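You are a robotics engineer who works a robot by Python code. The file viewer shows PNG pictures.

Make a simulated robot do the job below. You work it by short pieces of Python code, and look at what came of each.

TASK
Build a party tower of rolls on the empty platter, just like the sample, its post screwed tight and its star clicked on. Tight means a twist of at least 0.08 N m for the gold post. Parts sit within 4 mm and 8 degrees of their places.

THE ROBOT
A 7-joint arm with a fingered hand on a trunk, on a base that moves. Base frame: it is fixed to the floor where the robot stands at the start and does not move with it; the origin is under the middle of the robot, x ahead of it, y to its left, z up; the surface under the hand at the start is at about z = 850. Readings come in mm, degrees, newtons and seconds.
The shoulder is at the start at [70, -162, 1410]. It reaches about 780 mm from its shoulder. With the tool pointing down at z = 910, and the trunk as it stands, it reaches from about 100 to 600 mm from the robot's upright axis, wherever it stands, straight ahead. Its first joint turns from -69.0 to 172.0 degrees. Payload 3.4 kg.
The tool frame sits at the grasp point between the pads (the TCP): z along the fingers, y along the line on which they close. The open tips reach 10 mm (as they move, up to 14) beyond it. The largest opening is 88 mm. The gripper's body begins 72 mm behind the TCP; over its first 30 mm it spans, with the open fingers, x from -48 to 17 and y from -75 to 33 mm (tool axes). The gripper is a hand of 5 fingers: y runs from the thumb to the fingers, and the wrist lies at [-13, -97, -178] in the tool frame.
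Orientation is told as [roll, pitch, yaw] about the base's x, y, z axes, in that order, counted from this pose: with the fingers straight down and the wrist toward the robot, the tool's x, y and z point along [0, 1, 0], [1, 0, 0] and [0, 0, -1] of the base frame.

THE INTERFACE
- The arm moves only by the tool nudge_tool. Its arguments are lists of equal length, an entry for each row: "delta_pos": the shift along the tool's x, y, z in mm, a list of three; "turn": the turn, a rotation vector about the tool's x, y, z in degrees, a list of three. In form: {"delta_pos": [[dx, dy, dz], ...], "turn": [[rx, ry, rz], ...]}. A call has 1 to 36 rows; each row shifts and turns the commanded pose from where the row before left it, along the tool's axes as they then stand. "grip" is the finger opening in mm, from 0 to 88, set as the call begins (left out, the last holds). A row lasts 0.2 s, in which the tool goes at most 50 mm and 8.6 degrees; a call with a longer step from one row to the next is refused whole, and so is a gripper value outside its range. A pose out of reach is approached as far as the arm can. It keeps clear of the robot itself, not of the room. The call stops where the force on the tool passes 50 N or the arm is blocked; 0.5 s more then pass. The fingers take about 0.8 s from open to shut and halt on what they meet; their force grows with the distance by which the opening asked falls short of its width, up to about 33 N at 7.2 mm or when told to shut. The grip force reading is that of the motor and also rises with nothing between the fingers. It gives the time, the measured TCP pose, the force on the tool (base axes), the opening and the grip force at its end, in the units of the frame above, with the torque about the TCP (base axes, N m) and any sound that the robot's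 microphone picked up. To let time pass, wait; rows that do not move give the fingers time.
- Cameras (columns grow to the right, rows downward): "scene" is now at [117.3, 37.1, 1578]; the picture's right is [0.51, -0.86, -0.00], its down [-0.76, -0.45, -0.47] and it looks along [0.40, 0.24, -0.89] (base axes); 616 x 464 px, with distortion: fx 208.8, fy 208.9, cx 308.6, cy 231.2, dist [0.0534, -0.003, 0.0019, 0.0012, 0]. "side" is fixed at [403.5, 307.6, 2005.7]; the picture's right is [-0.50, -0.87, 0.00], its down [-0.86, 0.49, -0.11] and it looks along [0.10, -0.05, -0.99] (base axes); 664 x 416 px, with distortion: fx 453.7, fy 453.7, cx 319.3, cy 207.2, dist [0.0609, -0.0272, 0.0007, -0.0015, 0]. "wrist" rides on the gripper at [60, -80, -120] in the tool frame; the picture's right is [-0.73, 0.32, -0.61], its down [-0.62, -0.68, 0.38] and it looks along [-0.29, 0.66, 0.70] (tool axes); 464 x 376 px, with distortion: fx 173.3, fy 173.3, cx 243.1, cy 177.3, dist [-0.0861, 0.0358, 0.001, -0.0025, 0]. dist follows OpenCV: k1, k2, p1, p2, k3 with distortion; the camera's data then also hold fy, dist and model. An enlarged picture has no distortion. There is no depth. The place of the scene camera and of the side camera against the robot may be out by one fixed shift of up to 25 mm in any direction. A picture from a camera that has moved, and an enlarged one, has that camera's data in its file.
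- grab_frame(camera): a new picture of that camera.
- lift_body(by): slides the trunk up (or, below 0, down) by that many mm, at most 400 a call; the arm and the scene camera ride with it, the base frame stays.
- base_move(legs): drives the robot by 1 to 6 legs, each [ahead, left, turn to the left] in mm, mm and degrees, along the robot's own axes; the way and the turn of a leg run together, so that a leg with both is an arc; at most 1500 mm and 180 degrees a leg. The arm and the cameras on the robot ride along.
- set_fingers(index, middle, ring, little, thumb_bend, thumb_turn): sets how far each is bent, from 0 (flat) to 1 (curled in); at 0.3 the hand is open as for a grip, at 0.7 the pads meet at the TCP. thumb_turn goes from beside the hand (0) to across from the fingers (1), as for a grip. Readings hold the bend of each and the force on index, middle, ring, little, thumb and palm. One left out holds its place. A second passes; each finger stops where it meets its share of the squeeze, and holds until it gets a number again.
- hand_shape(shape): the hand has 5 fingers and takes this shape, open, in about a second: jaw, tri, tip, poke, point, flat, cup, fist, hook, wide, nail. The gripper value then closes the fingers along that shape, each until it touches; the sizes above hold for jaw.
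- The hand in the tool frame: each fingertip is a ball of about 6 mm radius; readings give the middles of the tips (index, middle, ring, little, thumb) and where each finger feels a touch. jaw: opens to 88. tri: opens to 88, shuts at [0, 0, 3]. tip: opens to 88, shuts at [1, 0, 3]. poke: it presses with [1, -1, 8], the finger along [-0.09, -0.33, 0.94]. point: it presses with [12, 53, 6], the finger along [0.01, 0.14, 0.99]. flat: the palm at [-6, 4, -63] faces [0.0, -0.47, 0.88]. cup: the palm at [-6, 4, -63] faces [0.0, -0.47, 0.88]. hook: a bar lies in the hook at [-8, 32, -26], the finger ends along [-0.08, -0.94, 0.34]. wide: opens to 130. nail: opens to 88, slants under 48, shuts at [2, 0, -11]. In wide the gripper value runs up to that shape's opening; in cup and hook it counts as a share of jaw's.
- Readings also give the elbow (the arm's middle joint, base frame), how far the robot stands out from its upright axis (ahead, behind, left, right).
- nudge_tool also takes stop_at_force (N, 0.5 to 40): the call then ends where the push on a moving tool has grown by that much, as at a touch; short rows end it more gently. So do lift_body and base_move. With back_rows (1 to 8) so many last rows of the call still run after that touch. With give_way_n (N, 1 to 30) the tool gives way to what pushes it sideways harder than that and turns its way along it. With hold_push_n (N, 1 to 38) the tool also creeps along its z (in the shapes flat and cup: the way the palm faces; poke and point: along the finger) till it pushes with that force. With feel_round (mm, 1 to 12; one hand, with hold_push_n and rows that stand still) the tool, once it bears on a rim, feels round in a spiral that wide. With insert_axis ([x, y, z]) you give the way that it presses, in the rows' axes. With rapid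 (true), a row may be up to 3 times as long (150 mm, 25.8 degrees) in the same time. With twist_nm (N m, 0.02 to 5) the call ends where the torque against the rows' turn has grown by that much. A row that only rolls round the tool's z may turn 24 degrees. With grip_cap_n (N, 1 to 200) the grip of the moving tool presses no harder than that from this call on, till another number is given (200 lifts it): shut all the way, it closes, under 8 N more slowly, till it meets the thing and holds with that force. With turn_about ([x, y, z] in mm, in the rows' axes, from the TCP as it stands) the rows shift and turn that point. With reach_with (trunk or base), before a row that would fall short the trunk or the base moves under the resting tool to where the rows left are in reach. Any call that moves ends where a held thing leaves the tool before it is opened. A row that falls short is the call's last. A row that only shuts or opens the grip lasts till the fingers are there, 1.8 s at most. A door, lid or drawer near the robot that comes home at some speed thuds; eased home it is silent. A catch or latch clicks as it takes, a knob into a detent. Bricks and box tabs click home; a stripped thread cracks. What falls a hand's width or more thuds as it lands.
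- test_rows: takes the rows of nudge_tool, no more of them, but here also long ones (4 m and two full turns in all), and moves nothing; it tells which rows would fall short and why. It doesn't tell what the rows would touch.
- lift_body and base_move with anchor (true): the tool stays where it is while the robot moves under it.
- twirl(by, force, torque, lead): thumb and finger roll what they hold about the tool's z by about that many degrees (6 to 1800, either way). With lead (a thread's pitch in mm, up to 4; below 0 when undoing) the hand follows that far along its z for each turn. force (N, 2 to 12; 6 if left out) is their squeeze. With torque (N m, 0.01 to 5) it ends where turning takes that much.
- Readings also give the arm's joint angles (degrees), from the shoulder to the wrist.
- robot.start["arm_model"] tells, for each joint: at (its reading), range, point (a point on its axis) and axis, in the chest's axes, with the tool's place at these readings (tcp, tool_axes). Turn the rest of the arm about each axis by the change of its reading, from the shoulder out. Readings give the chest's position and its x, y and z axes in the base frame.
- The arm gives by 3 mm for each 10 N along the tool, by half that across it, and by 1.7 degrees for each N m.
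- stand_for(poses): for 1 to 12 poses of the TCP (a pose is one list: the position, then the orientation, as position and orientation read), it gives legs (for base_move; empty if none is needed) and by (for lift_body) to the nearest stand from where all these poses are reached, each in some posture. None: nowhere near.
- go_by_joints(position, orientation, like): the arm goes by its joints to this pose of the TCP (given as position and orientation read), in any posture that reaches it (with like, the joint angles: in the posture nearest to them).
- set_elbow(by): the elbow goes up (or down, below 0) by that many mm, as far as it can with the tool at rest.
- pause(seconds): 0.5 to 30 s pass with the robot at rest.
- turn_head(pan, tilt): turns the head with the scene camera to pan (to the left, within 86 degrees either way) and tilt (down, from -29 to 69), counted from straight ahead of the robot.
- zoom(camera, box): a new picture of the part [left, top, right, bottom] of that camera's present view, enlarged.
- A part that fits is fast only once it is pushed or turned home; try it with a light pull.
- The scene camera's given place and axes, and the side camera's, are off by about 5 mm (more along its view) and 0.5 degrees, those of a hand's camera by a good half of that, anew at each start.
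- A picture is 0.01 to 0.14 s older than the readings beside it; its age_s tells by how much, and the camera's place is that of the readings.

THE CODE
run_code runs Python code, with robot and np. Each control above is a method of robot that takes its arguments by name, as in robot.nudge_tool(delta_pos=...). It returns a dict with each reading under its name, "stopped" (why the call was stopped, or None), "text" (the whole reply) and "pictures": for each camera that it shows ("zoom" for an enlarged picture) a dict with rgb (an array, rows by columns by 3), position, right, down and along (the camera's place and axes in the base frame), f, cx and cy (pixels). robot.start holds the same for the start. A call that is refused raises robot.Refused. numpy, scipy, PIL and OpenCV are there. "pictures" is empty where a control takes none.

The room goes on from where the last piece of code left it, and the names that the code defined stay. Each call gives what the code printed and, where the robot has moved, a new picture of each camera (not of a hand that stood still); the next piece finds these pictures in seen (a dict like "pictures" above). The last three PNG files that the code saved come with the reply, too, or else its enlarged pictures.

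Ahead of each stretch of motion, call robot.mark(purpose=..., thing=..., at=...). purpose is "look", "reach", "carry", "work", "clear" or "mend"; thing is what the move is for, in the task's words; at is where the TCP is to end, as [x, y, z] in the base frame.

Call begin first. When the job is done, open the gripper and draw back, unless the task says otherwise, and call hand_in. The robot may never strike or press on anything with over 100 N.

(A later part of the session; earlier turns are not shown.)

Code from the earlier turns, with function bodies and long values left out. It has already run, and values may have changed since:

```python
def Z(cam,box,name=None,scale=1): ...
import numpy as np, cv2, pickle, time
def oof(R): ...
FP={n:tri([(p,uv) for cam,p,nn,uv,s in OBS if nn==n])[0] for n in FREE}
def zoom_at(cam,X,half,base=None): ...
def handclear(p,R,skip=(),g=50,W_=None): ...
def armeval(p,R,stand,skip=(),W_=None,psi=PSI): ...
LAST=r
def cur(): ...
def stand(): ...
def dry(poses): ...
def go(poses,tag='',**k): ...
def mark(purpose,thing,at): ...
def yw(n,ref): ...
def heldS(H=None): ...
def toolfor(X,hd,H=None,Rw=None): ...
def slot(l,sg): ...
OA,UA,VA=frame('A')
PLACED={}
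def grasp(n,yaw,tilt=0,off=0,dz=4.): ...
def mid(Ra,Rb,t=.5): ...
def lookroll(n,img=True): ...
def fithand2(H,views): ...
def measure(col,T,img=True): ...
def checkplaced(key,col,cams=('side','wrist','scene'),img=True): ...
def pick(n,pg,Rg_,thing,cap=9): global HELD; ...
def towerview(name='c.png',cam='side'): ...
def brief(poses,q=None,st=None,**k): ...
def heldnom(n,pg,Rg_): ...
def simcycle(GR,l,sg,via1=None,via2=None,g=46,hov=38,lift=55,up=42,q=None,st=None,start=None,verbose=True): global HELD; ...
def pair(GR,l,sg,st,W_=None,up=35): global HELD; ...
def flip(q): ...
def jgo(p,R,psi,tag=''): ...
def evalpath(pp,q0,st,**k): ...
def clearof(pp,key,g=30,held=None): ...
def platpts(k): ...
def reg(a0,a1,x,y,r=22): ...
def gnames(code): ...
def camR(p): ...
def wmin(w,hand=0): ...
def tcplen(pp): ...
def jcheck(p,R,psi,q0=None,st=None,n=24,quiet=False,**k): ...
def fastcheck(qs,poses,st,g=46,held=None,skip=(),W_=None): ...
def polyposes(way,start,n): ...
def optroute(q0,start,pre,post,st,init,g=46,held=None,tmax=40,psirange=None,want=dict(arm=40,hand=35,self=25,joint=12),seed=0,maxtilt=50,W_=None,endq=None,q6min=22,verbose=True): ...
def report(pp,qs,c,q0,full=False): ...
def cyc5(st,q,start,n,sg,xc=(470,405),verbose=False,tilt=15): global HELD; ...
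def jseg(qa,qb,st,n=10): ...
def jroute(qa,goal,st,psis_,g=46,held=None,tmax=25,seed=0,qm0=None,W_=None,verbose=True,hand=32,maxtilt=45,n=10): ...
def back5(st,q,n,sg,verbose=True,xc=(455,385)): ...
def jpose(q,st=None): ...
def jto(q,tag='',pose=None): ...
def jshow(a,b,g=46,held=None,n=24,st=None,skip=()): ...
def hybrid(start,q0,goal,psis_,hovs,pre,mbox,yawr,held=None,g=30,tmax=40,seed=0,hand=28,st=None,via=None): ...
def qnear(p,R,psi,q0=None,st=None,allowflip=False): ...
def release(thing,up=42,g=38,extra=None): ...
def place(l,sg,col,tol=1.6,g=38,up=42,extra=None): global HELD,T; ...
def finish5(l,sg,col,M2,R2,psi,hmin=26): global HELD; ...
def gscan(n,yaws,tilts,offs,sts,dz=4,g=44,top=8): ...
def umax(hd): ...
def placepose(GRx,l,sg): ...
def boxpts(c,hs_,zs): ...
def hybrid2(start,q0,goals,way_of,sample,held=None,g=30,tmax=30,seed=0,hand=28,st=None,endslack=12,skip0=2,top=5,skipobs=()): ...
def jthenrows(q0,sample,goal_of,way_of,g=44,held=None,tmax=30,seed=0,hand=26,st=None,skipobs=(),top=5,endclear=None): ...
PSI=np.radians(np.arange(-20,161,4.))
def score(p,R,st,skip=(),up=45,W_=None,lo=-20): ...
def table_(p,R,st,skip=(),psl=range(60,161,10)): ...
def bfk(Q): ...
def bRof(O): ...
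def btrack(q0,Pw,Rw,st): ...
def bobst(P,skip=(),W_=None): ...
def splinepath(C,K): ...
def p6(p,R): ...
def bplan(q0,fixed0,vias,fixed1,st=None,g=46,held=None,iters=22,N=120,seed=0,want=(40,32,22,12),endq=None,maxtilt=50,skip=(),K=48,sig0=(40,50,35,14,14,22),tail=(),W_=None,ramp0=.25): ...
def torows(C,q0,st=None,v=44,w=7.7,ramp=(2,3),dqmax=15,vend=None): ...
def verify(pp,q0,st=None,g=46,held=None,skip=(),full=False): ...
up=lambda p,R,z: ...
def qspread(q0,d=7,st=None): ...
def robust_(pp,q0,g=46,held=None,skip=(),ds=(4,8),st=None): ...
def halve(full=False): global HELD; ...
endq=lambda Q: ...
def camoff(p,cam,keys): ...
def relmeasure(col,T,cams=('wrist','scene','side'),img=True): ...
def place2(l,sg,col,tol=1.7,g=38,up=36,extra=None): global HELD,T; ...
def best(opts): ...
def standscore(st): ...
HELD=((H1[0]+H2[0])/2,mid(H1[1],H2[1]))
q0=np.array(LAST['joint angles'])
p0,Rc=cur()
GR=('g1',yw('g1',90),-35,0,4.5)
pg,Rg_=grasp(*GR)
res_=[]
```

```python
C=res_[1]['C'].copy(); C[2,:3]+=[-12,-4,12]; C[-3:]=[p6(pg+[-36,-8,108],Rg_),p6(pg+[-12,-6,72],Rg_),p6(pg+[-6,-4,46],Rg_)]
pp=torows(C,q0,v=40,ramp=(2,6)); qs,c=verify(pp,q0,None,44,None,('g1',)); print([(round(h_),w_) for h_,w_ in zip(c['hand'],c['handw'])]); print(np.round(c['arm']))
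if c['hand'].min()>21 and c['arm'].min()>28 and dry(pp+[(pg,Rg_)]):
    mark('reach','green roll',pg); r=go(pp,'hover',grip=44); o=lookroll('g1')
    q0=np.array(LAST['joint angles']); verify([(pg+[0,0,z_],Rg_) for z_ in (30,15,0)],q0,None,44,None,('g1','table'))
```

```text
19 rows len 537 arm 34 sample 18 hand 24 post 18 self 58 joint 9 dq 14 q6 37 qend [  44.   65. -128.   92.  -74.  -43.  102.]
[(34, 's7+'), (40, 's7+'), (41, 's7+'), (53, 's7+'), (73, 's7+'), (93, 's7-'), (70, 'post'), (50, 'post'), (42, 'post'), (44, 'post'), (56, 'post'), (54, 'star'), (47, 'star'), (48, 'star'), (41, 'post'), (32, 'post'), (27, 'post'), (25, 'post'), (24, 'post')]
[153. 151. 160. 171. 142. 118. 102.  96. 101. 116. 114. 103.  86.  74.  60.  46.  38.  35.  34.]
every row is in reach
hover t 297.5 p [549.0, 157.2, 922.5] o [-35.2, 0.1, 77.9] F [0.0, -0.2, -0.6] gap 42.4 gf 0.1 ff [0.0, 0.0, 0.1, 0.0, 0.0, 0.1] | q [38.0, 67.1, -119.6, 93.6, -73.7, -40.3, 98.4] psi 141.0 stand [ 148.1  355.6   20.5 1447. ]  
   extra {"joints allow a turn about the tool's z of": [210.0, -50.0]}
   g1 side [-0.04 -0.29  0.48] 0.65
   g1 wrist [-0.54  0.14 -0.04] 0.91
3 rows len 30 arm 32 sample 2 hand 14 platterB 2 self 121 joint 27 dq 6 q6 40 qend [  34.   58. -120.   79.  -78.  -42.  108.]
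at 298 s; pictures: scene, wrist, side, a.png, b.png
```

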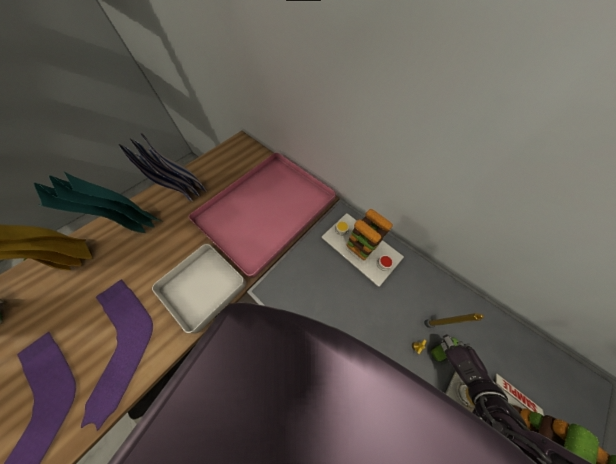

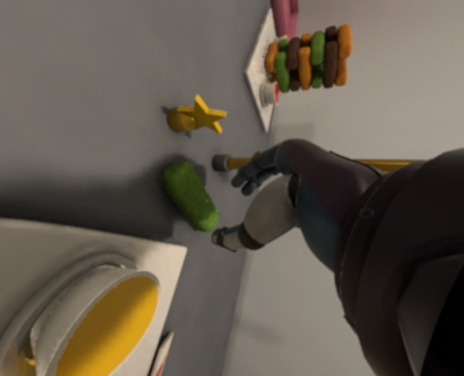

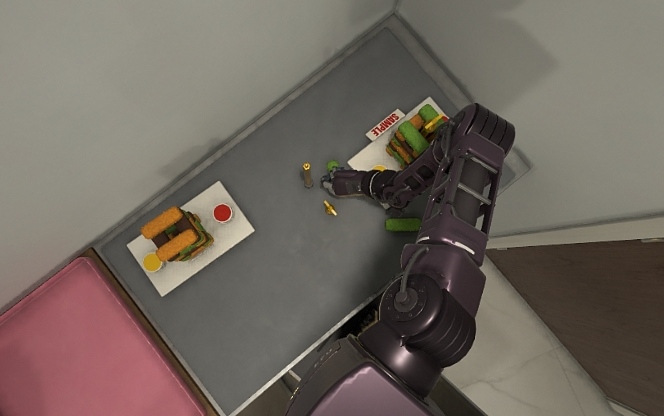

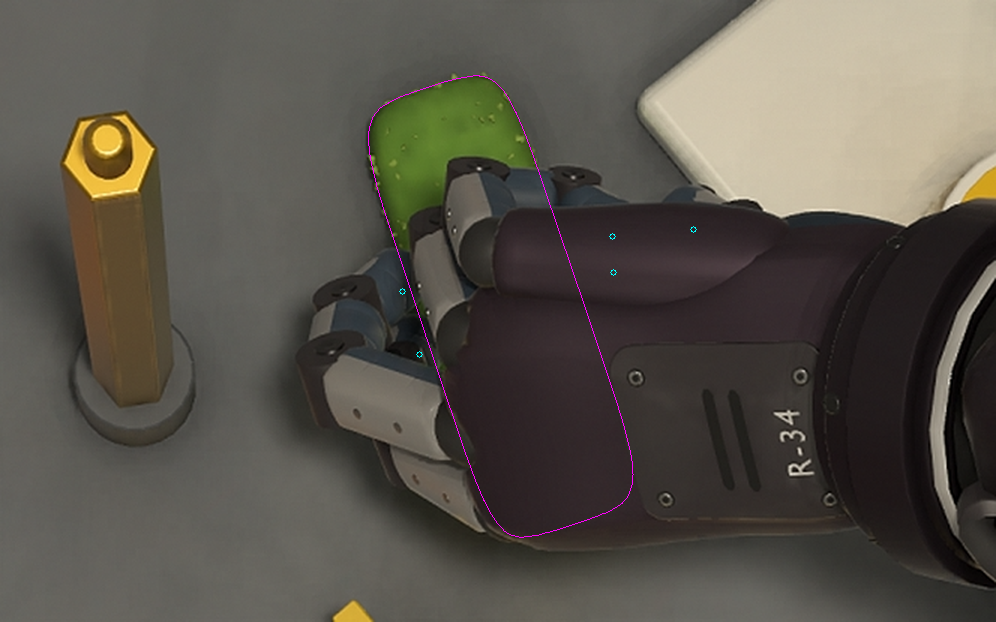

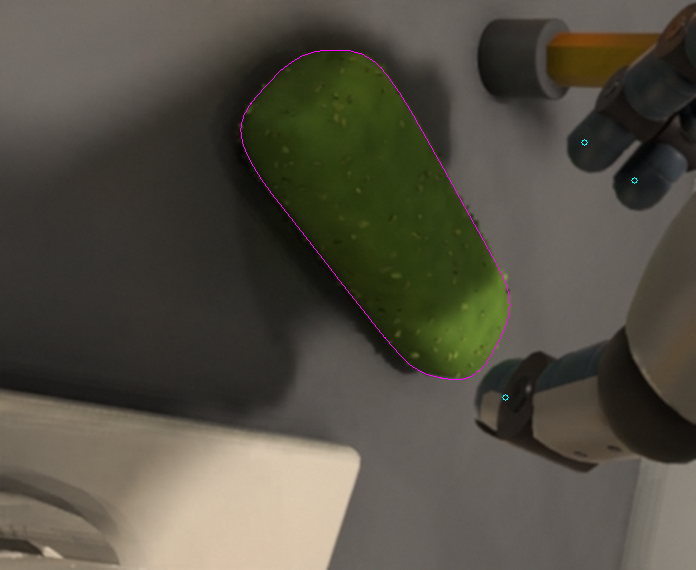

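```python
WS1=Z('wrist',[155,85,240,150],'a.png',2); WT1=Z('wrist',[235,5,365,110],'b.png',2); WH1=Z('wrist',[200,135,265,187],'c.png',2)
SS1=zoom_at('side',FP['star']-[0,0,20],40); SC1=zoom_at('scene',FP['star']-[0,0,20],45)
```

```text
at 298 s; pictures: a.png, b.png, c.png
```

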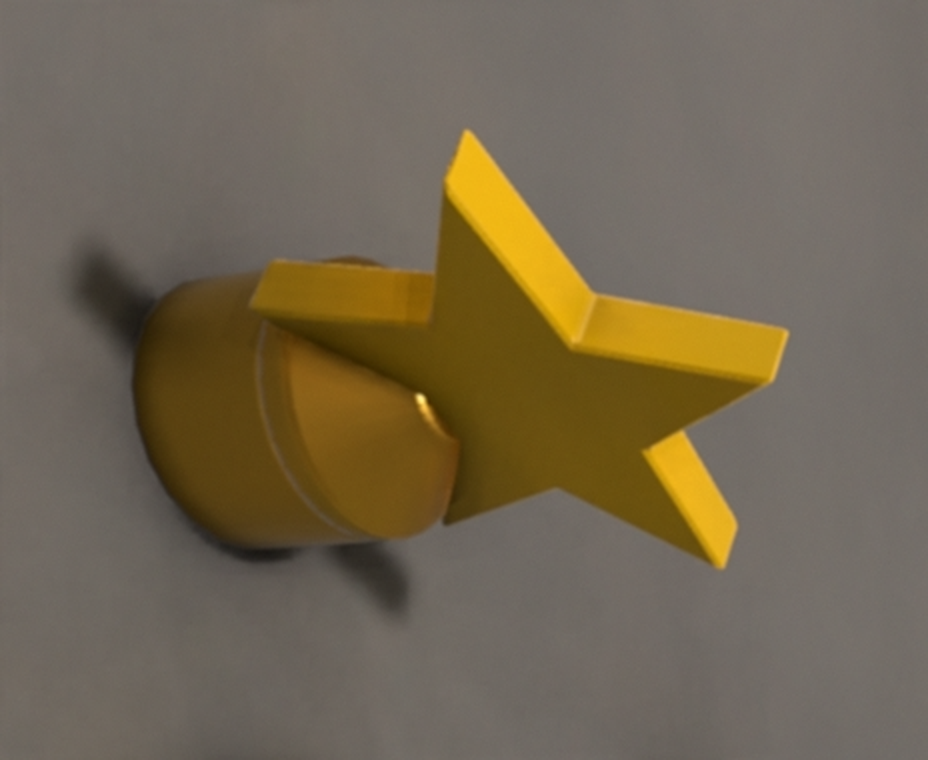

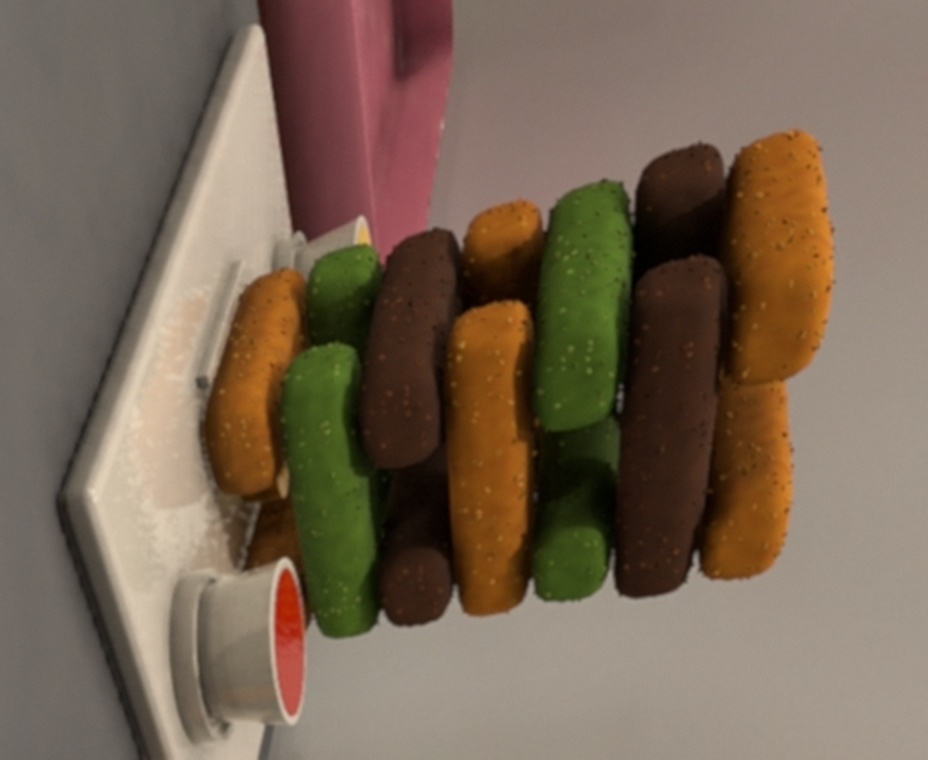

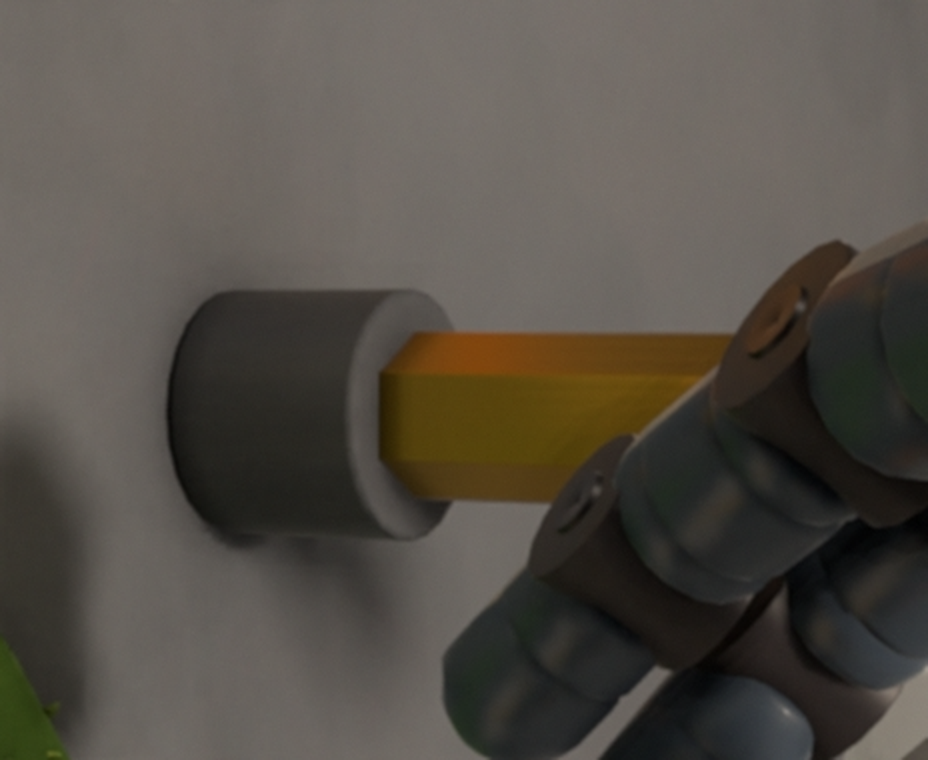

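```python
ok=pick('g1',pg,Rg_,'green roll'); print(ok)
if ok:
    WS2=zoom_at('wrist',FP['star']-[0,0,27],34)
    T=slot(8,-1); tp_,tR=toolfor(T[:3],T[3]+180); p0,Rc=cur(); q0=np.array(LAST['joint angles']); print(np.round(tp_),oof(tR),HELD[0])
    pl=bplan(qspread(q0,6),[p6(p0,Rc),up(p0,Rc,35),p6(p0+[-10,-5,80],Rc)],[[440,220,1010,-25,0,80],[560,440,1130,-30,0,92]],[up(tp_,tR,62),up(tp_,tR,36),up(tp_,tR,16)],None,30,heldS(),skip=('table','platterB'),tail=[up(tp_,tR,7),up(tp_,tR,0)],iters=22,want=(32,40,22,12),maxtilt=45,sig0=(30,35,25,12,12,18),ramp0=.2)
    pp=torows(pl['C'],q0,v=42,ramp=(4,3)); qs,c=verify(pp,q0,None,30,heldS(),('table',),True); robust_(pp+[(tp_,tR)],q0,30,heldS(),('table',),ds=(6,12))
```

```text
down t 300.6 p [557.5, 160.5, 876.0] o [-35.2, 0.0, 78.4] F [-0.5, 0.9, 0.1] gap 42.4 gf 0.1 ff [0.0, 0.1, 0.0, 0.0, 0.1, 0.0] | q [33.6, 58.1, -118.5, 79.2, -78.4, -41.4, 107.7] psi 143.0 stand [ 148.1  355.7   20.5 1447. ]  
   extra {"joints allow a turn about the tool's z of": [260.0, -60.0]}
   g1 side [-0.01 -0.11  0.13] 0.65
   g1 wrist [0.   1.94 0.58] 0.74
close t 302.2 p [557.7, 160.9, 875.6] o [-35.2, 0.0, 78.4] F [0.4, 0.3, 0.3] gap 26.1 gf 9.5 ff [5.1, 3.7, 0.0, 0.0, 8.8, 0.0] | q [33.5, 58.0, -118.5, 79.1, -78.4, -41.4, 107.8] psi 143.0 stand [ 148.1  355.8   20.5 1447. ]  
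   extra {'mean force': [-0.03, 0.22, 0.26], 'touch': [[7.1, 14.8, 3.5], [-7.4, 15.7, 3.0], None, None, [0.6, -16.3, 1.7]], "joints allow a turn about the tool's z of": [260.0, -60.0]}
   g1 side [-0.34 -0.06  0.16] 0.65
   g1 wrist [-0.65  1.71  1.04] 0.61
True
[ 612.  527. 1063.] [-35.2   -0.    95.84] [ 3.23 -0.29  2.41]
J 20.9 vias [[456.0, 205.0, 973.0, -32.0, 2.0, 89.0], [556.0, 396.0, 1016.0, -35.0, -3.0, 94.0]] qend [  74.   29. -119.  104.    3.  -39.   41.]
17 rows len 529 arm 31 sample 0 hand 12 s7- 16 self 82 joint 23 dq 10 q6 38 qend [  77.   30. -119.  106.    5.  -40.   41.]
0 [558. 161. 884.] [-35.   0.  78.] [  34.   59. -119.   81.  -78.  -41.  107.] 31 sample 18 star 122
1 [557. 161. 900.] [-35.   0.  78.] [  36.   62. -118.   86.  -77.  -40.  104.] 33 sample 20 star 125
2 [552. 161. 923.] [-35.   0.  79.] [  38.   67. -118.   93.  -75.  -39.   99.] 37 sample 24 post 129
3 [534. 166. 948.] [-35.   0.  80.] [  39.   72. -119.  102.  -72.  -38.   92.] 51 sample 33 post 129
4 [503. 186. 964.] [-34.   1.  84.] [  39.   74. -120.  110.  -69.  -38.   83.] 80 sample 36 star 129
5 [488. 220. 975.] [-33.   1.  87.] [  41.   72. -121.  116.  -62.  -38.   72.] 106 sstar 40 post 130
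6 [493. 259. 985.] [-33.   0.  90.] [  44.   69. -121.  119.  -53.  -39.   64.] 114 sstar 40 post 131
7 [506. 296. 994.] [-34.  -1.  91.] [  48.   65. -121.  120.  -44.  -39.   58.] 116 post 55 post 128
8 [ 522.  331. 1005.] [-34.  -1.  92.] [  53.   60. -120.  121.  -36.  -40.   53.] 100 post 78 post 124
9 [ 539.  365. 1018.] [-34.  -2.  93.] [  57.   56. -120.  120.  -29.  -40.   50.] 92 post 78 post 119
10 [ 555.  399. 1033.] [-35.  -2.  94.] [  62.   51. -120.  120.  -21.  -41.   47.] 97 post 69 s7- 113
11 [ 570.  431. 1051.] [-35.  -2.  94.] [  67.   47. -120.  119.  -13.  -42.   44.] 113 post 40 s7- 107
12 [ 584.  462. 1072.] [-35.  -1.  95.] [  73.   42. -120.  118.   -5.  -43.   42.] 136 post 28 s7- 100
13 [ 598.  494. 1093.] [-35.  -1.  95.] [  78.   36. -120.  115.    3.  -43.   41.] 165 post 32 s7- 93
14 [ 608.  519. 1104.] [-35.  -0.  96.] [  81.   32. -120.  112.    8.  -42.   40.] 182 wallB 38 s7+ 86
15 [ 612.  527. 1089.] [-35.  -0.  96.] [  79.   30. -120.  108.    7.  -41.   40.] 172 s7- 22 s7+ 82
16 [ 612.  527. 1079.] [-35.  -0.  96.] [  77.   30. -119.  106.    5.  -40.   41.] 163 s7- 12 s7- 82
  psi-6 18 rows len 545 arm 30 sample 0 hand -4 s7- 17 self 84 joint 23 dq 11 q6 35 qend [  70.   31. -112.  104.    6.  -40.   32.]
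  psi+6 18 rows len 545 arm 32 sample 0 hand -4 s7- 17 self 77 joint 16 dq 10 q6 39 qend [  79.   27. -125.  104.    0.  -39.   49.]
  psi-12 18 rows len 545 arm 30 sample 0 hand -4 s7- 17 self 86 joint 23 dq 12 q6 32 qend [  64.   33. -105.  104.    9.  -41.   24.]
  psi+12 18 rows len 545 arm 33 sample 0 hand -4 s7- 17 self 73 joint 8 dq 9 q6 39 qend [  83.   24. -131.  104.   -3.  -39.   58.]
at 302 s; pictures: scene, wrist, side, 973_zoom.png, 975_zoom.png, 977_zoom.png
```

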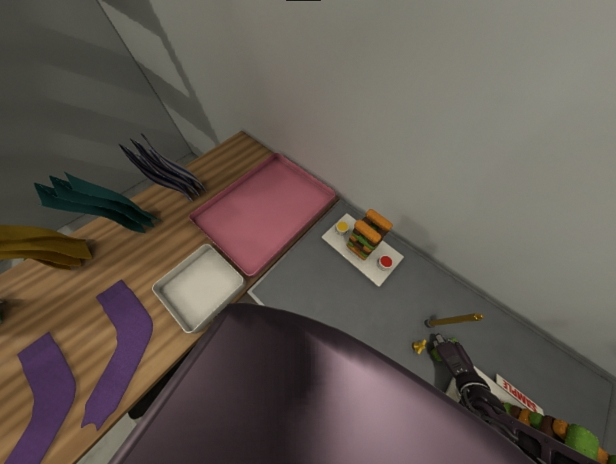

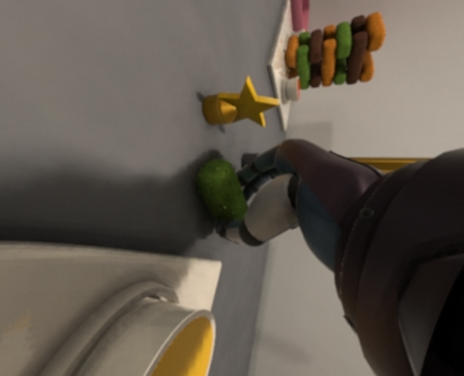

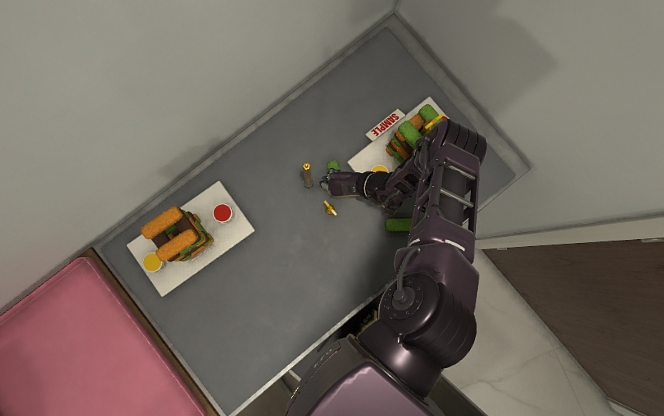

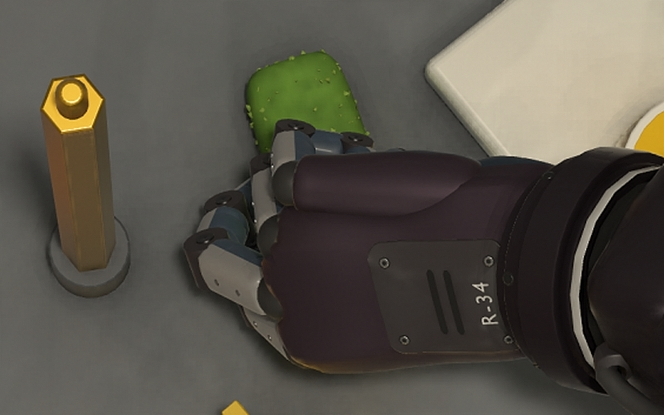

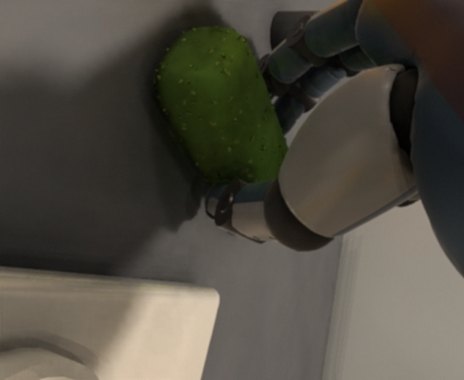

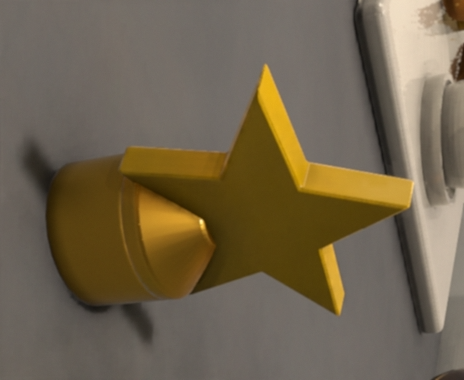

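```python
C=pl['C'].copy(); C[3,:3]+=[-8,0,10]; C[4,:3]+=[0,0,45]; C[5,2]+=4
pp=torows(C,q0,v=40,ramp=(4,4)); qs,c=verify(pp,q0,None,30,heldS(),('table',)); print([(round(h_),w_) for h_,w_ in zip(c['hand'],c['handw'])])
if dry(pp+[(tp_,tR)]):
    mark('carry','green roll, layer 8',tp_); r=go(pp,'carry'); H1=measure('g',T,False); H2=relmeasure('g',T)
```

```text
18 rows len 540 arm 31 sample 0 hand 12 s7- 17 self 83 joint 17 dq 11 q6 38 qend [  76.   30. -117.  106.    6.  -41.   38.]
[(18, 'star'), (20, 'star'), (24, 'post'), (33, 'post'), (40, 'star'), (46, 'post'), (44, 'post'), (50, 'post'), (69, 'post'), (87, 'post'), (93, 's7-'), (67, 's7-'), (50, 's7-'), (45, 's7-'), (44, 's7+'), (35, 's7+'), (20, 's7+'), (12, 's7-')]
every row is in reach
carry t 307.1 p [615.6, 527.2, 1077.3] o [-35.0, -0.2, 95.9] F [1.3, 0.6, -0.2] gap 26.2 gf 9.6 ff [4.8, 3.8, 0.0, 0.0, 8.6, 0.1] | q [76.6, 30.2, -118.5, 106.6, 6.0, -40.1, 39.3] psi 110.0 stand [ 148.8  357.1   20.5 1446. ]  
   extra {'touch': [[6.9, 15.1, 2.3], [-7.3, 15.2, 2.7], None, None, [0.6, -16.1, 2.1]], "joints allow a turn about the tool's z of": [120.0, -40.0]}
  fit [ 1.09  1.74  0.61 -0.69  2.14  0.32] wrist off [0.38 0.22 0.81] [('wrist', 0.65), ('side', 0.83), ('scene', 0.62)] 
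  err u,v,z [ 2.6  -1.99 15.16] angles [-0.88  1.94  0.36]
   wrist tower offset [0.43 0.47 0.51] 0.44
   scene tower offset [-0.4  -0.19  0.85] 0.38
   side tower offset [0.3  0.17 0.99] 0.43
  fit [ 1.54  2.01  0.77 -1.11  1.48  0.27] [('wrist', 0.63), ('scene', 0.62), ('side', 0.84)] 
  err u,v,z [ 2.14 -2.24 15.35] angles [-1.31  1.29  0.31]
at 307 s; pictures: scene, wrist, side, a.png, b.png, c.png
```

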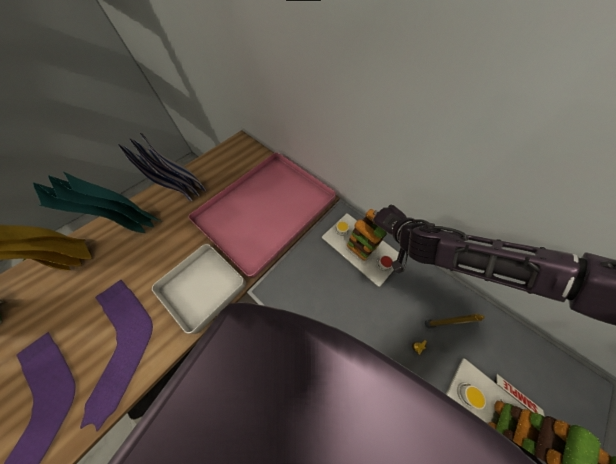

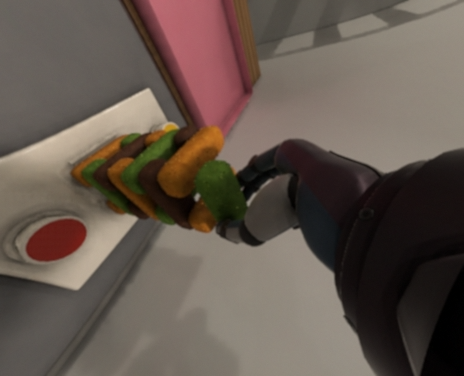

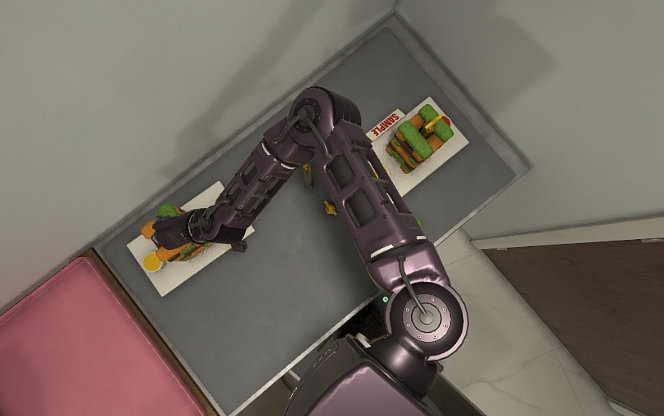

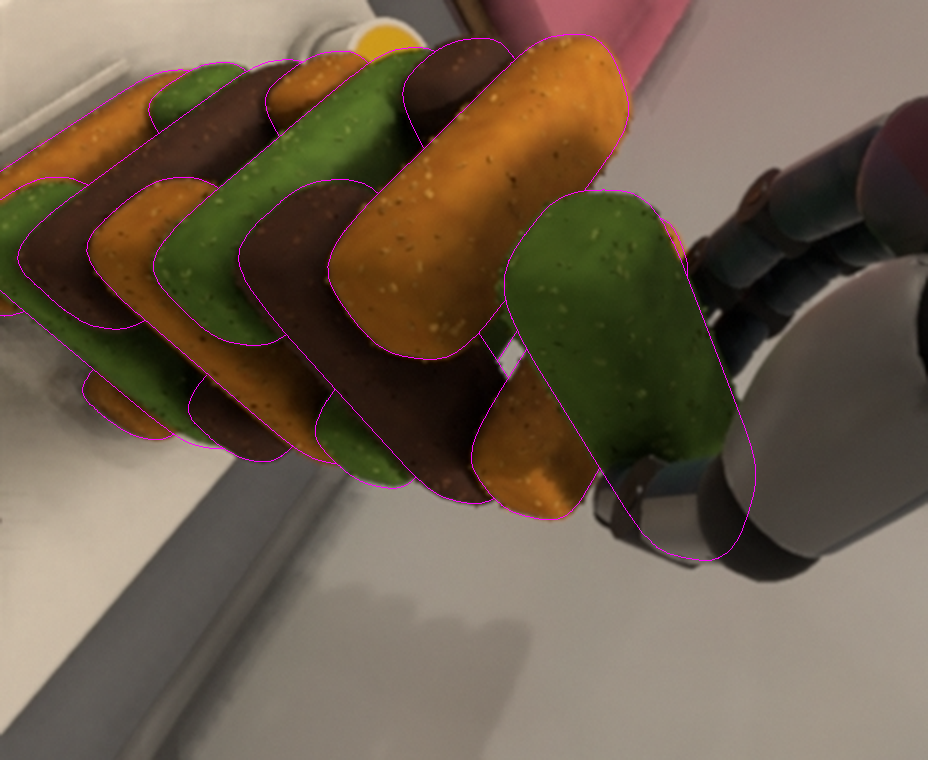

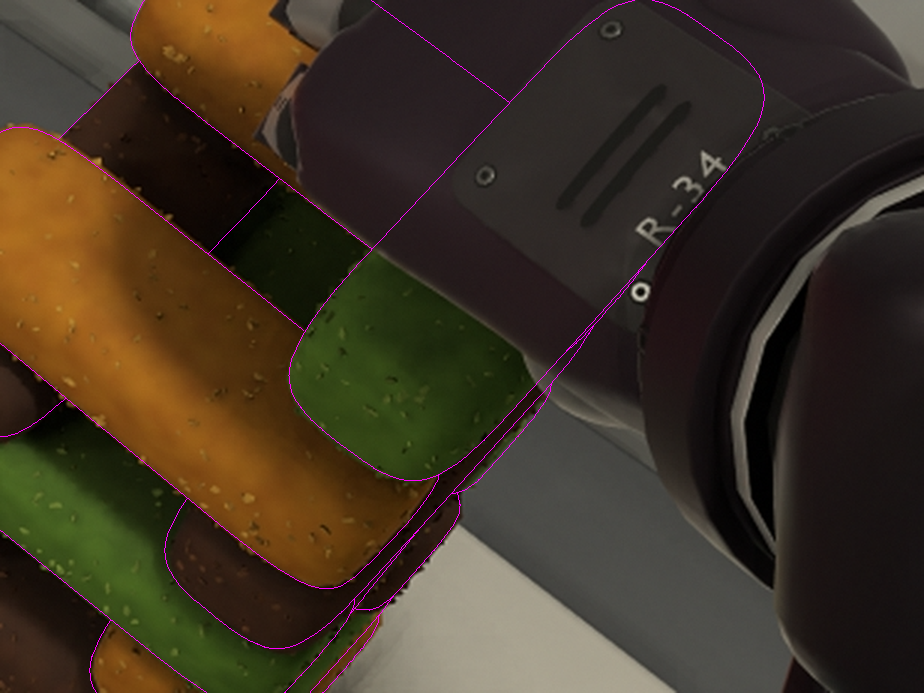

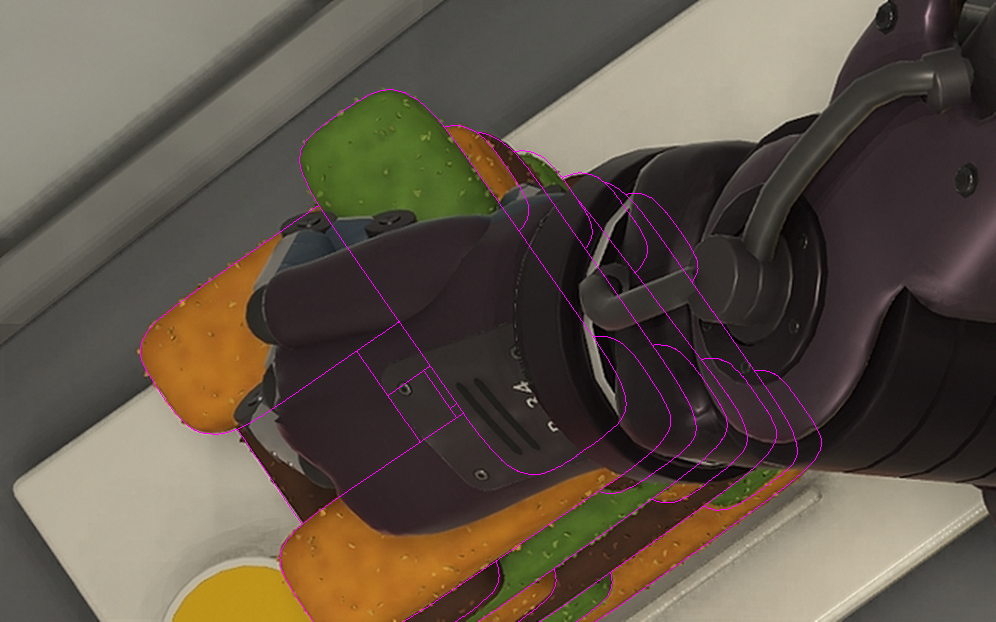

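```python
import inspect
print(H1,H2,T,cur())
```

```text
(array([ 3.78, -2.04,  1.41]), array([[ 0.84, -0.  , -0.55],
       [-0.01, -1.  , -0.01],
       [-0.55,  0.02, -0.84]])) (array([ 4.05, -2.29,  0.99]), array([[ 0.83,  0.  , -0.56],
       [-0.01, -1.  , -0.02],
       [-0.56,  0.02, -0.83]])) [ 610.73  526.65 1058.81    6.11] (array([ 615.6,  527.2, 1077.3]), array([[-0.82, -0.1 ,  0.57],
       [-0.08,  0.99,  0.06],
       [-0.57,  0.  , -0.82]]))
at 307 s; pictures: none, as the robot has not moved
```

```python
HELD=((H1[0]+H2[0])/2,mid(H1[1],H2[1])); halve(True); ok_=place2(8,-1,'g',up=45,tol=1.8); print(ok_)
```

```text
set t 308.4 p [611.7, 529.4, 1061.2] o [-34.5, 0.3, 95.3] F [-0.4, 0.3, 2.1] gap 24.7 gf 9.0 ff [5.2, 3.8, 0.0, 0.0, 9.0, 0.0] | q [74.2, 28.9, -118.1, 104.1, 5.1, -40.0, 39.6] psi 110.0 stand [ 148.8  357.2   20.5 1446. ]  
   extra {'touch': [[6.3, 15.2, 2.7], [-6.8, 15.5, 3.0], None, None, [-0.1, -16.3, 2.4]], "joints allow a turn about the tool's z of": [110.0, -40.0]}
   wrist tower offset [-0.03  0.72 -0.93] 0.5
   scene tower offset [-0.36  0.03  0.54] 0.4
   side tower offset [0.23 0.13 0.65] 0.44
  fit [-2.   -0.5   0.58 -1.73 -0.72 -0.75] [('wrist', 0.67), ('scene', 0.83), ('side', 0.72)] 
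  err u,v,z [ 0.64  1.06 -0.23] angles [-1.67 -0.59 -1.05]
release t 310.8 p [612.5, 529.0, 1105.8] o [-34.5, 0.3, 95.3] F [-0.1, -0.5, -0.4] gap 35.6 gf 0.0 ff [0.0, 0.0, 0.0, 0.0, 0.0, 0.0] | q [81.8, 30.0, -119.5, 110.2, 11.3, -42.1, 39.0] psi 113.0 stand [ 148.8  357.5   20.5 1447.1]  
   extra {"joints allow a turn about the tool's z of": [110.0, -30.0]}
  placed s8- side [ 0.81  0.99 -0.01 -0.9 ] 0.63 86
  placed s8- wrist [ 2.46  2.32  0.36 -0.52] 0.83 178
  placed s8- scene [ 0.41  0.87 -0.02 -1.39] 0.81 122
True
at 311 s; pictures: scene, wrist, side, c.png, a.png, b.png
```

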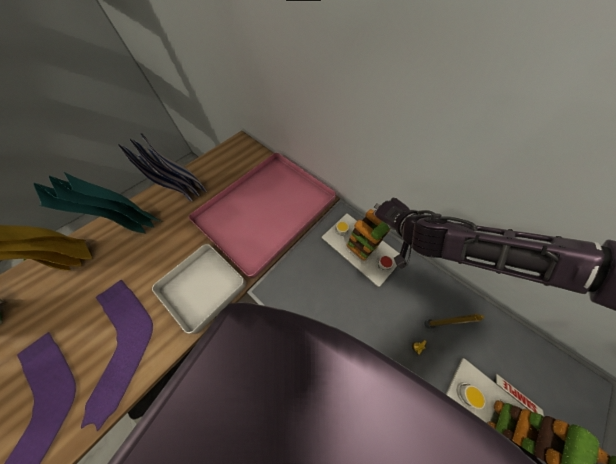

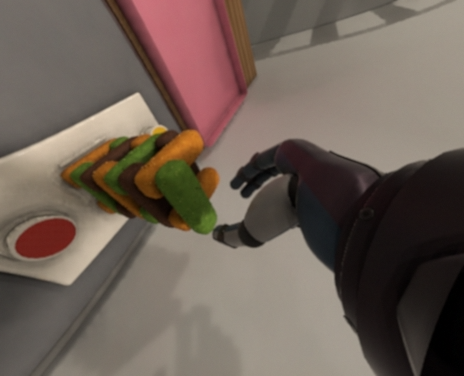

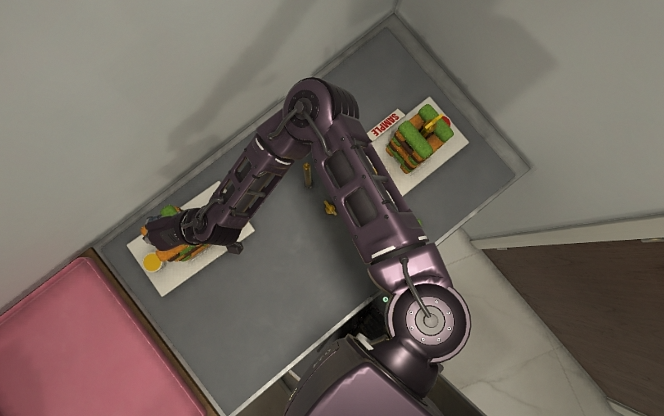

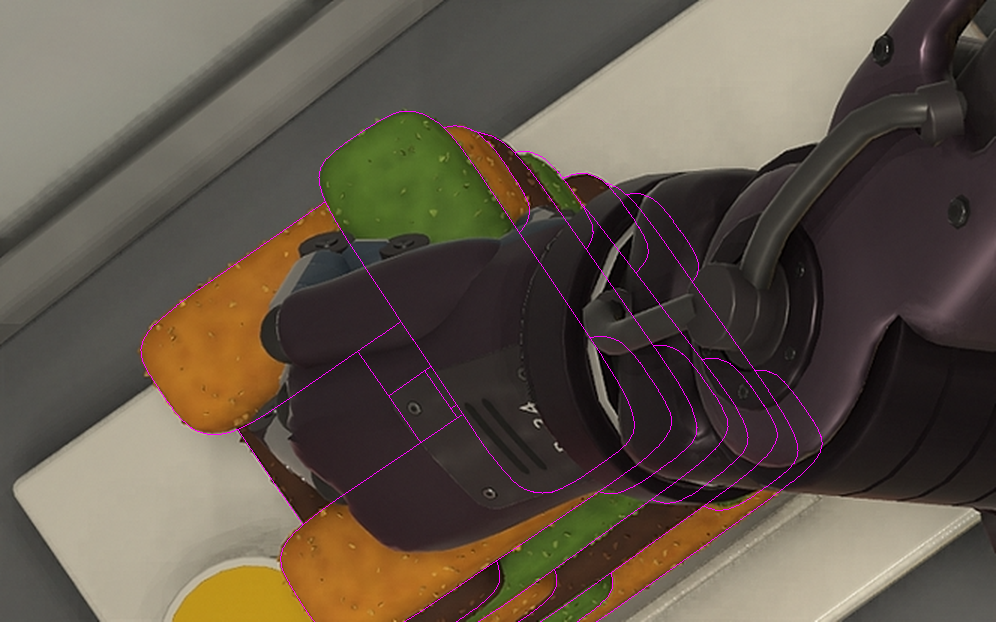

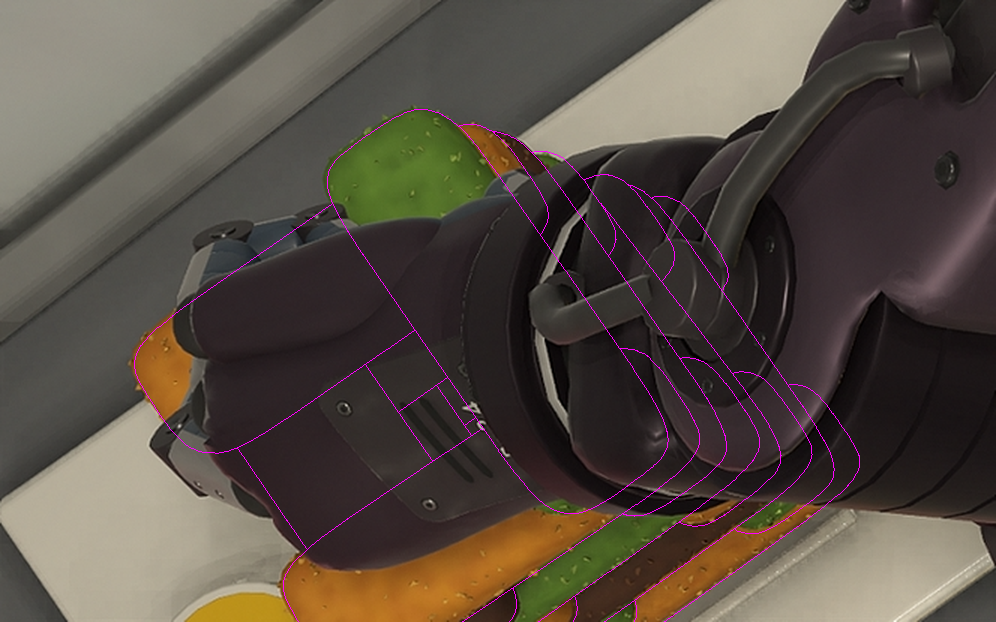

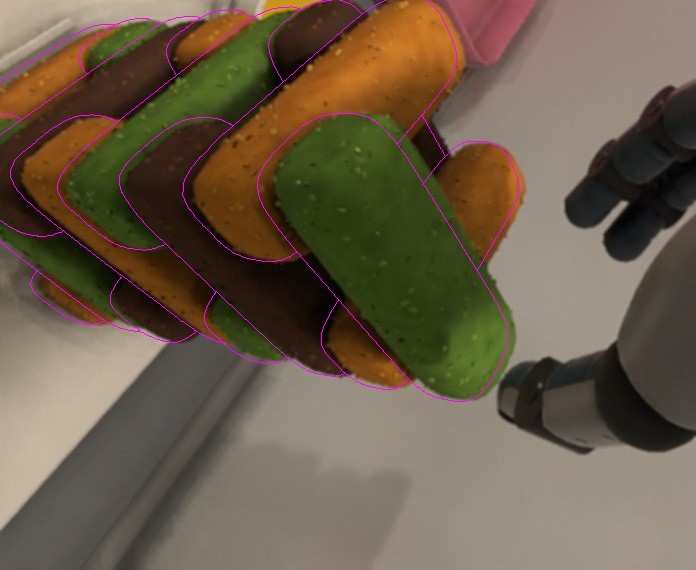

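```python
GR=('g2',yw('g2',0),0,-5); pg,Rg_=grasp(*GR); st=stand(); q0=np.array(LAST['joint angles']); p0,Rc=cur()
print(pg,oof(Rg_)); table_(pg,Rg_,st,('g2',))
ppl,Rpl=placepose(GR,8,1); print(ppl,oof(Rpl)); table_(ppl,Rpl,st,())
pl=bplan(qspread(q0,6),[p6(p0,Rc),p6(p0+[-20,-15,20],Rc)],[[470,430,1130,-20,0,60],[380,260,1080,-8,0,10],[368,120,1040,0,0,-22]],[up(pg,Rg_,130),up(pg,Rg_,75),up(pg,Rg_,40)],None,46,None,skip=('g2','table'),tail=[p6(pg,Rg_)],want=(40,32,22,12))
pp=torows(pl['C'],q0,v=44); qs,c=verify(pp,q0,None,46,None,('g2','table'),True); robust_(pp,q0,46,None,('g2','table')); dry(pp)
```

```text
[366.06  72.24 875.77] [  0.    0.  -29.3]
    60 [-51.  10.  13. 100. -26. -28.  73.] jm 15 cl 146 table self 16 [  86.   99. 1236.]
    70 [-52.  17.   6. 100. -32. -32.  87.] jm 14 cl 146 table self 27 [ 100.   69. 1245.]
    80 [-53.  24.  -0. 100. -36. -37.  99.] jm 13 cl 146 table self 38 [ 120.   41. 1254.]
    90 [-52.  31.  -8. 100. -38. -42. 109.] jm 14 cl 146 table self 49 [ 144.   18. 1262.]
    100 [-51.  38. -16. 100. -39. -47. 118.] jm 15 cl 146 table self 59 [ 171.   -1. 1268.]
    110 [-47.  45. -25. 100. -39. -52. 127.] jm 19 cl 146 table self 70 [ 202.  -16. 1273.]
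    120 [-42.  51. -36. 100. -37. -57. 135.] jm 24 cl 146 table self 79 [ 235.  -24. 1276.]
    130 [-34.  56. -50. 100. -36. -62. 142.] jm 19 cl 146 table self 88 [ 269.  -28. 1278.]
    140 [-23.  60. -66. 100. -33. -67. 150.] jm 14 cl 146 table self 96 [ 304.  -25. 1278.]
    150 [ -9.  61. -86. 100. -30. -71. 157.] jm 10 cl 146 table self 104 [ 337.  -17. 1275.]
    160 [   6.   61. -105.  100.  -26.  -75.  165.] jm 6 cl 136 sstar self 110 [ 369.   -4. 1272.]
[ 609.53  584.85 1062.81] [ 0.    0.   96.11]
    60 [ 49.  16. -62.  74.  69. -58. -34.] jm 23 cl 74 wallB self 59 [ 515.  256. 1258.]
    70 [ 54.  19. -72.  74.  75. -52. -31.] jm 29 cl 74 wallB self 62 [ 529.  251. 1279.]
    80 [ 60.  20. -83.  74.  81. -46. -30.] jm 35 cl 74 wallB self 64 [ 542.  251. 1301.]
    90 [ 66.  20. -93.  74.  88. -39. -29.] jm 42 cl 74 wallB self 64 [ 553.  254. 1324.]
    100 [  72.   19. -103.   74.   96.  -33.  -29.] jm 42 cl 74 wallB self 64 [ 562.  260. 1347.]
    110 [  77.   18. -113.   74.  106.  -27.  -32.] jm 34 cl 74 wallB self 61 [ 568.  271. 1370.]
    120 [  82.   15. -123.   74.  120.  -21.  -38.] jm 24 cl 74 wallB self 58 [ 570.  284. 1391.]
    130 [  87.   12. -132.   74.  140.  -16.  -51.] jm 15 cl 74 wallB self 53 [ 570.  300. 1411.]
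    140 [  91.    8. -141.   74.  171.  -13.  -75.] jm -7 cl 74 wallB self 47 [ 567.  319. 1429.]
    150 [  94.    3. -150.   74. -154.  -14. -103.] jm -3 cl 74 wallB self 40 [ 561.  339. 1443.]
    160 [  96.   -2. -158.   74. -129.  -18. -122.] jm -11 cl 74 wallB self 33 [ 552.  360. 1454.]
J 41.9 vias [[530.0, 448.0, 1101.0, 16.0, -38.0, 79.0], [480.0, 293.0, 990.0, 21.0, -2.0, 26.0], [447.0, 188.0, 949.0, 11.0, 11.0, 4.0]] qend [-36.  55. -47. 100. -36. -61. 141.]
25 rows len 603 arm 71 post 8 hand 31 s8- 0 self 86 joint 8 dq 14 q6 9 qend [-39.  62. -47. 110. -34. -67. 141.]
0 [ 604.  522. 1112.] [-33.  -1.  95.] [  82.   32. -119.  113.   11.  -43.   40.] 175 s8- 31 s8- 86
1 [ 593.  512. 1115.] [-29.  -4.  93.] [  81.   36. -118.  116.   11.  -41.   42.] 185 s8- 34 s8- 91
2 [ 582.  500. 1115.] [-23.  -8.  91.] [  79.   40. -116.  118.   11.  -36.   45.] 178 post 35 s8- 98
3 [ 571.  489. 1112.] [-17. -12.  88.] [  76.   45. -114.  119.   10.  -31.   49.] 163 post 35 s8- 104
4 [ 562.  476. 1108.] [-11. -16.  85.] [  72.   49. -111.  119.    8.  -25.   52.] 142 post 36 s8- 110
5 [ 551.  462. 1101.] [ -4. -19.  81.] [  65.   54. -107.  119.    5.  -19.   56.] 119 post 37 s8- 115
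6 [ 540.  445. 1092.] [  2. -22.  76.] [  56.   58. -100.  118.    1.  -13.   61.] 95 post 45 s8- 120
7 [ 529.  423. 1079.] [  9. -23.  69.] [ 43.  61. -90. 118.  -4.  -9.  66.] 76 post 60 s8- 124
8 [ 517.  399. 1064.] [ 14. -22.  61.] [ 29.  64. -78. 118.  -8.  -9.  70.] 71 post 63 post 126
9 [ 508.  376. 1049.] [ 16. -19.  54.] [ 17.  65. -69. 119. -12. -11.  75.] 78 post 60 post 123
10 [ 500.  354. 1035.] [ 18. -16.  47.] [  8.  66. -62. 120. -15. -15.  80.] 90 post 61 post 119
11 [ 493.  333. 1021.] [ 19. -12.  41.] [  1.  66. -58. 121. -16. -19.  85.] 102 post 57 post 116
12 [ 487.  313. 1008.] [19. -8. 34.] [ -4.  67. -55. 121. -17. -24.  89.] 113 post 49 post 114
13 [480. 291. 996.] [18. -4. 28.] [ -8.  67. -53. 121. -17. -28.  93.] 124 post 46 post 113
14 [472. 268. 984.] [18.  0. 22.] [-12.  68. -52. 121. -17. -32.  98.] 129 sstar 53 post 112
15 [463. 242. 973.] [16.  4. 16.] [-15.  69. -50. 121. -18. -36. 102.] 133 sstar 49 star 111
16 [452. 214. 966.] [13.  6.  9.] [-20.  70. -49. 121. -19. -41. 108.] 136 sstar 37 star 110
17 [438. 185. 965.] [11.  7.  2.] [-26.  71. -47. 122. -22. -46. 116.] 141 sample 43 star 110
18 [422. 157. 970.] [ 8.  7. -6.] [-32.  73. -46. 124. -26. -53. 124.] 150 sample 68 star 110
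19 [406. 130. 977.] [  5.   5. -13.] [-37.  74. -45. 126. -29. -60. 131.] 163 sample 85 sample 110
20 [389. 106. 983.] [  3.   3. -20.] [-42.  75. -46. 127. -31. -67. 138.] 177 sample 79 sample 109
21 [373.  82. 977.] [  1.   1. -27.] [-44.  72. -46. 125. -32. -73. 142.] 182 wallR 72 sample 106
22 [367.  73. 948.] [  0.   0. -29.] [-42.  67. -46. 118. -33. -71. 142.] 181 sample 67 platterB 100
23 [366.  72. 926.] [  0.   0. -29.] [-40.  63. -47. 113. -33. -68. 141.] 177 sample 49 platterB 96
24 [366.  72. 916.] [  0.   0. -29.] [-39.  62. -47. 110. -34. -67. 141.] 176 sample 40 platterB 94
  psi-4 25 rows len 603 arm 71 post 8 hand 31 s8- 0 self 87 joint 11 dq 14 q6 9 qend [-46.  57. -36. 110. -35. -63. 135.]
  psi+4 25 rows len 603 arm 71 post 8 hand 31 s8- 0 self 84 joint 6 dq 14 q6 9 qend [-31.  64. -58. 110. -33. -70. 146.]
  psi-8 25 rows len 603 arm 71 post 8 hand 31 s8- 0 self 76 joint 5 dq 14 q6 9 qend [-53.  50. -23. 110. -36. -58. 126.]
  psi+8 25 rows len 603 arm 71 post 8 hand 31 s8- 0 self 81 joint 5 dq 14 q6 10 qend [-24.  66. -67. 110. -32. -72. 149.]
every row is in reach
at 311 s; pictures: scene, wrist, side
```

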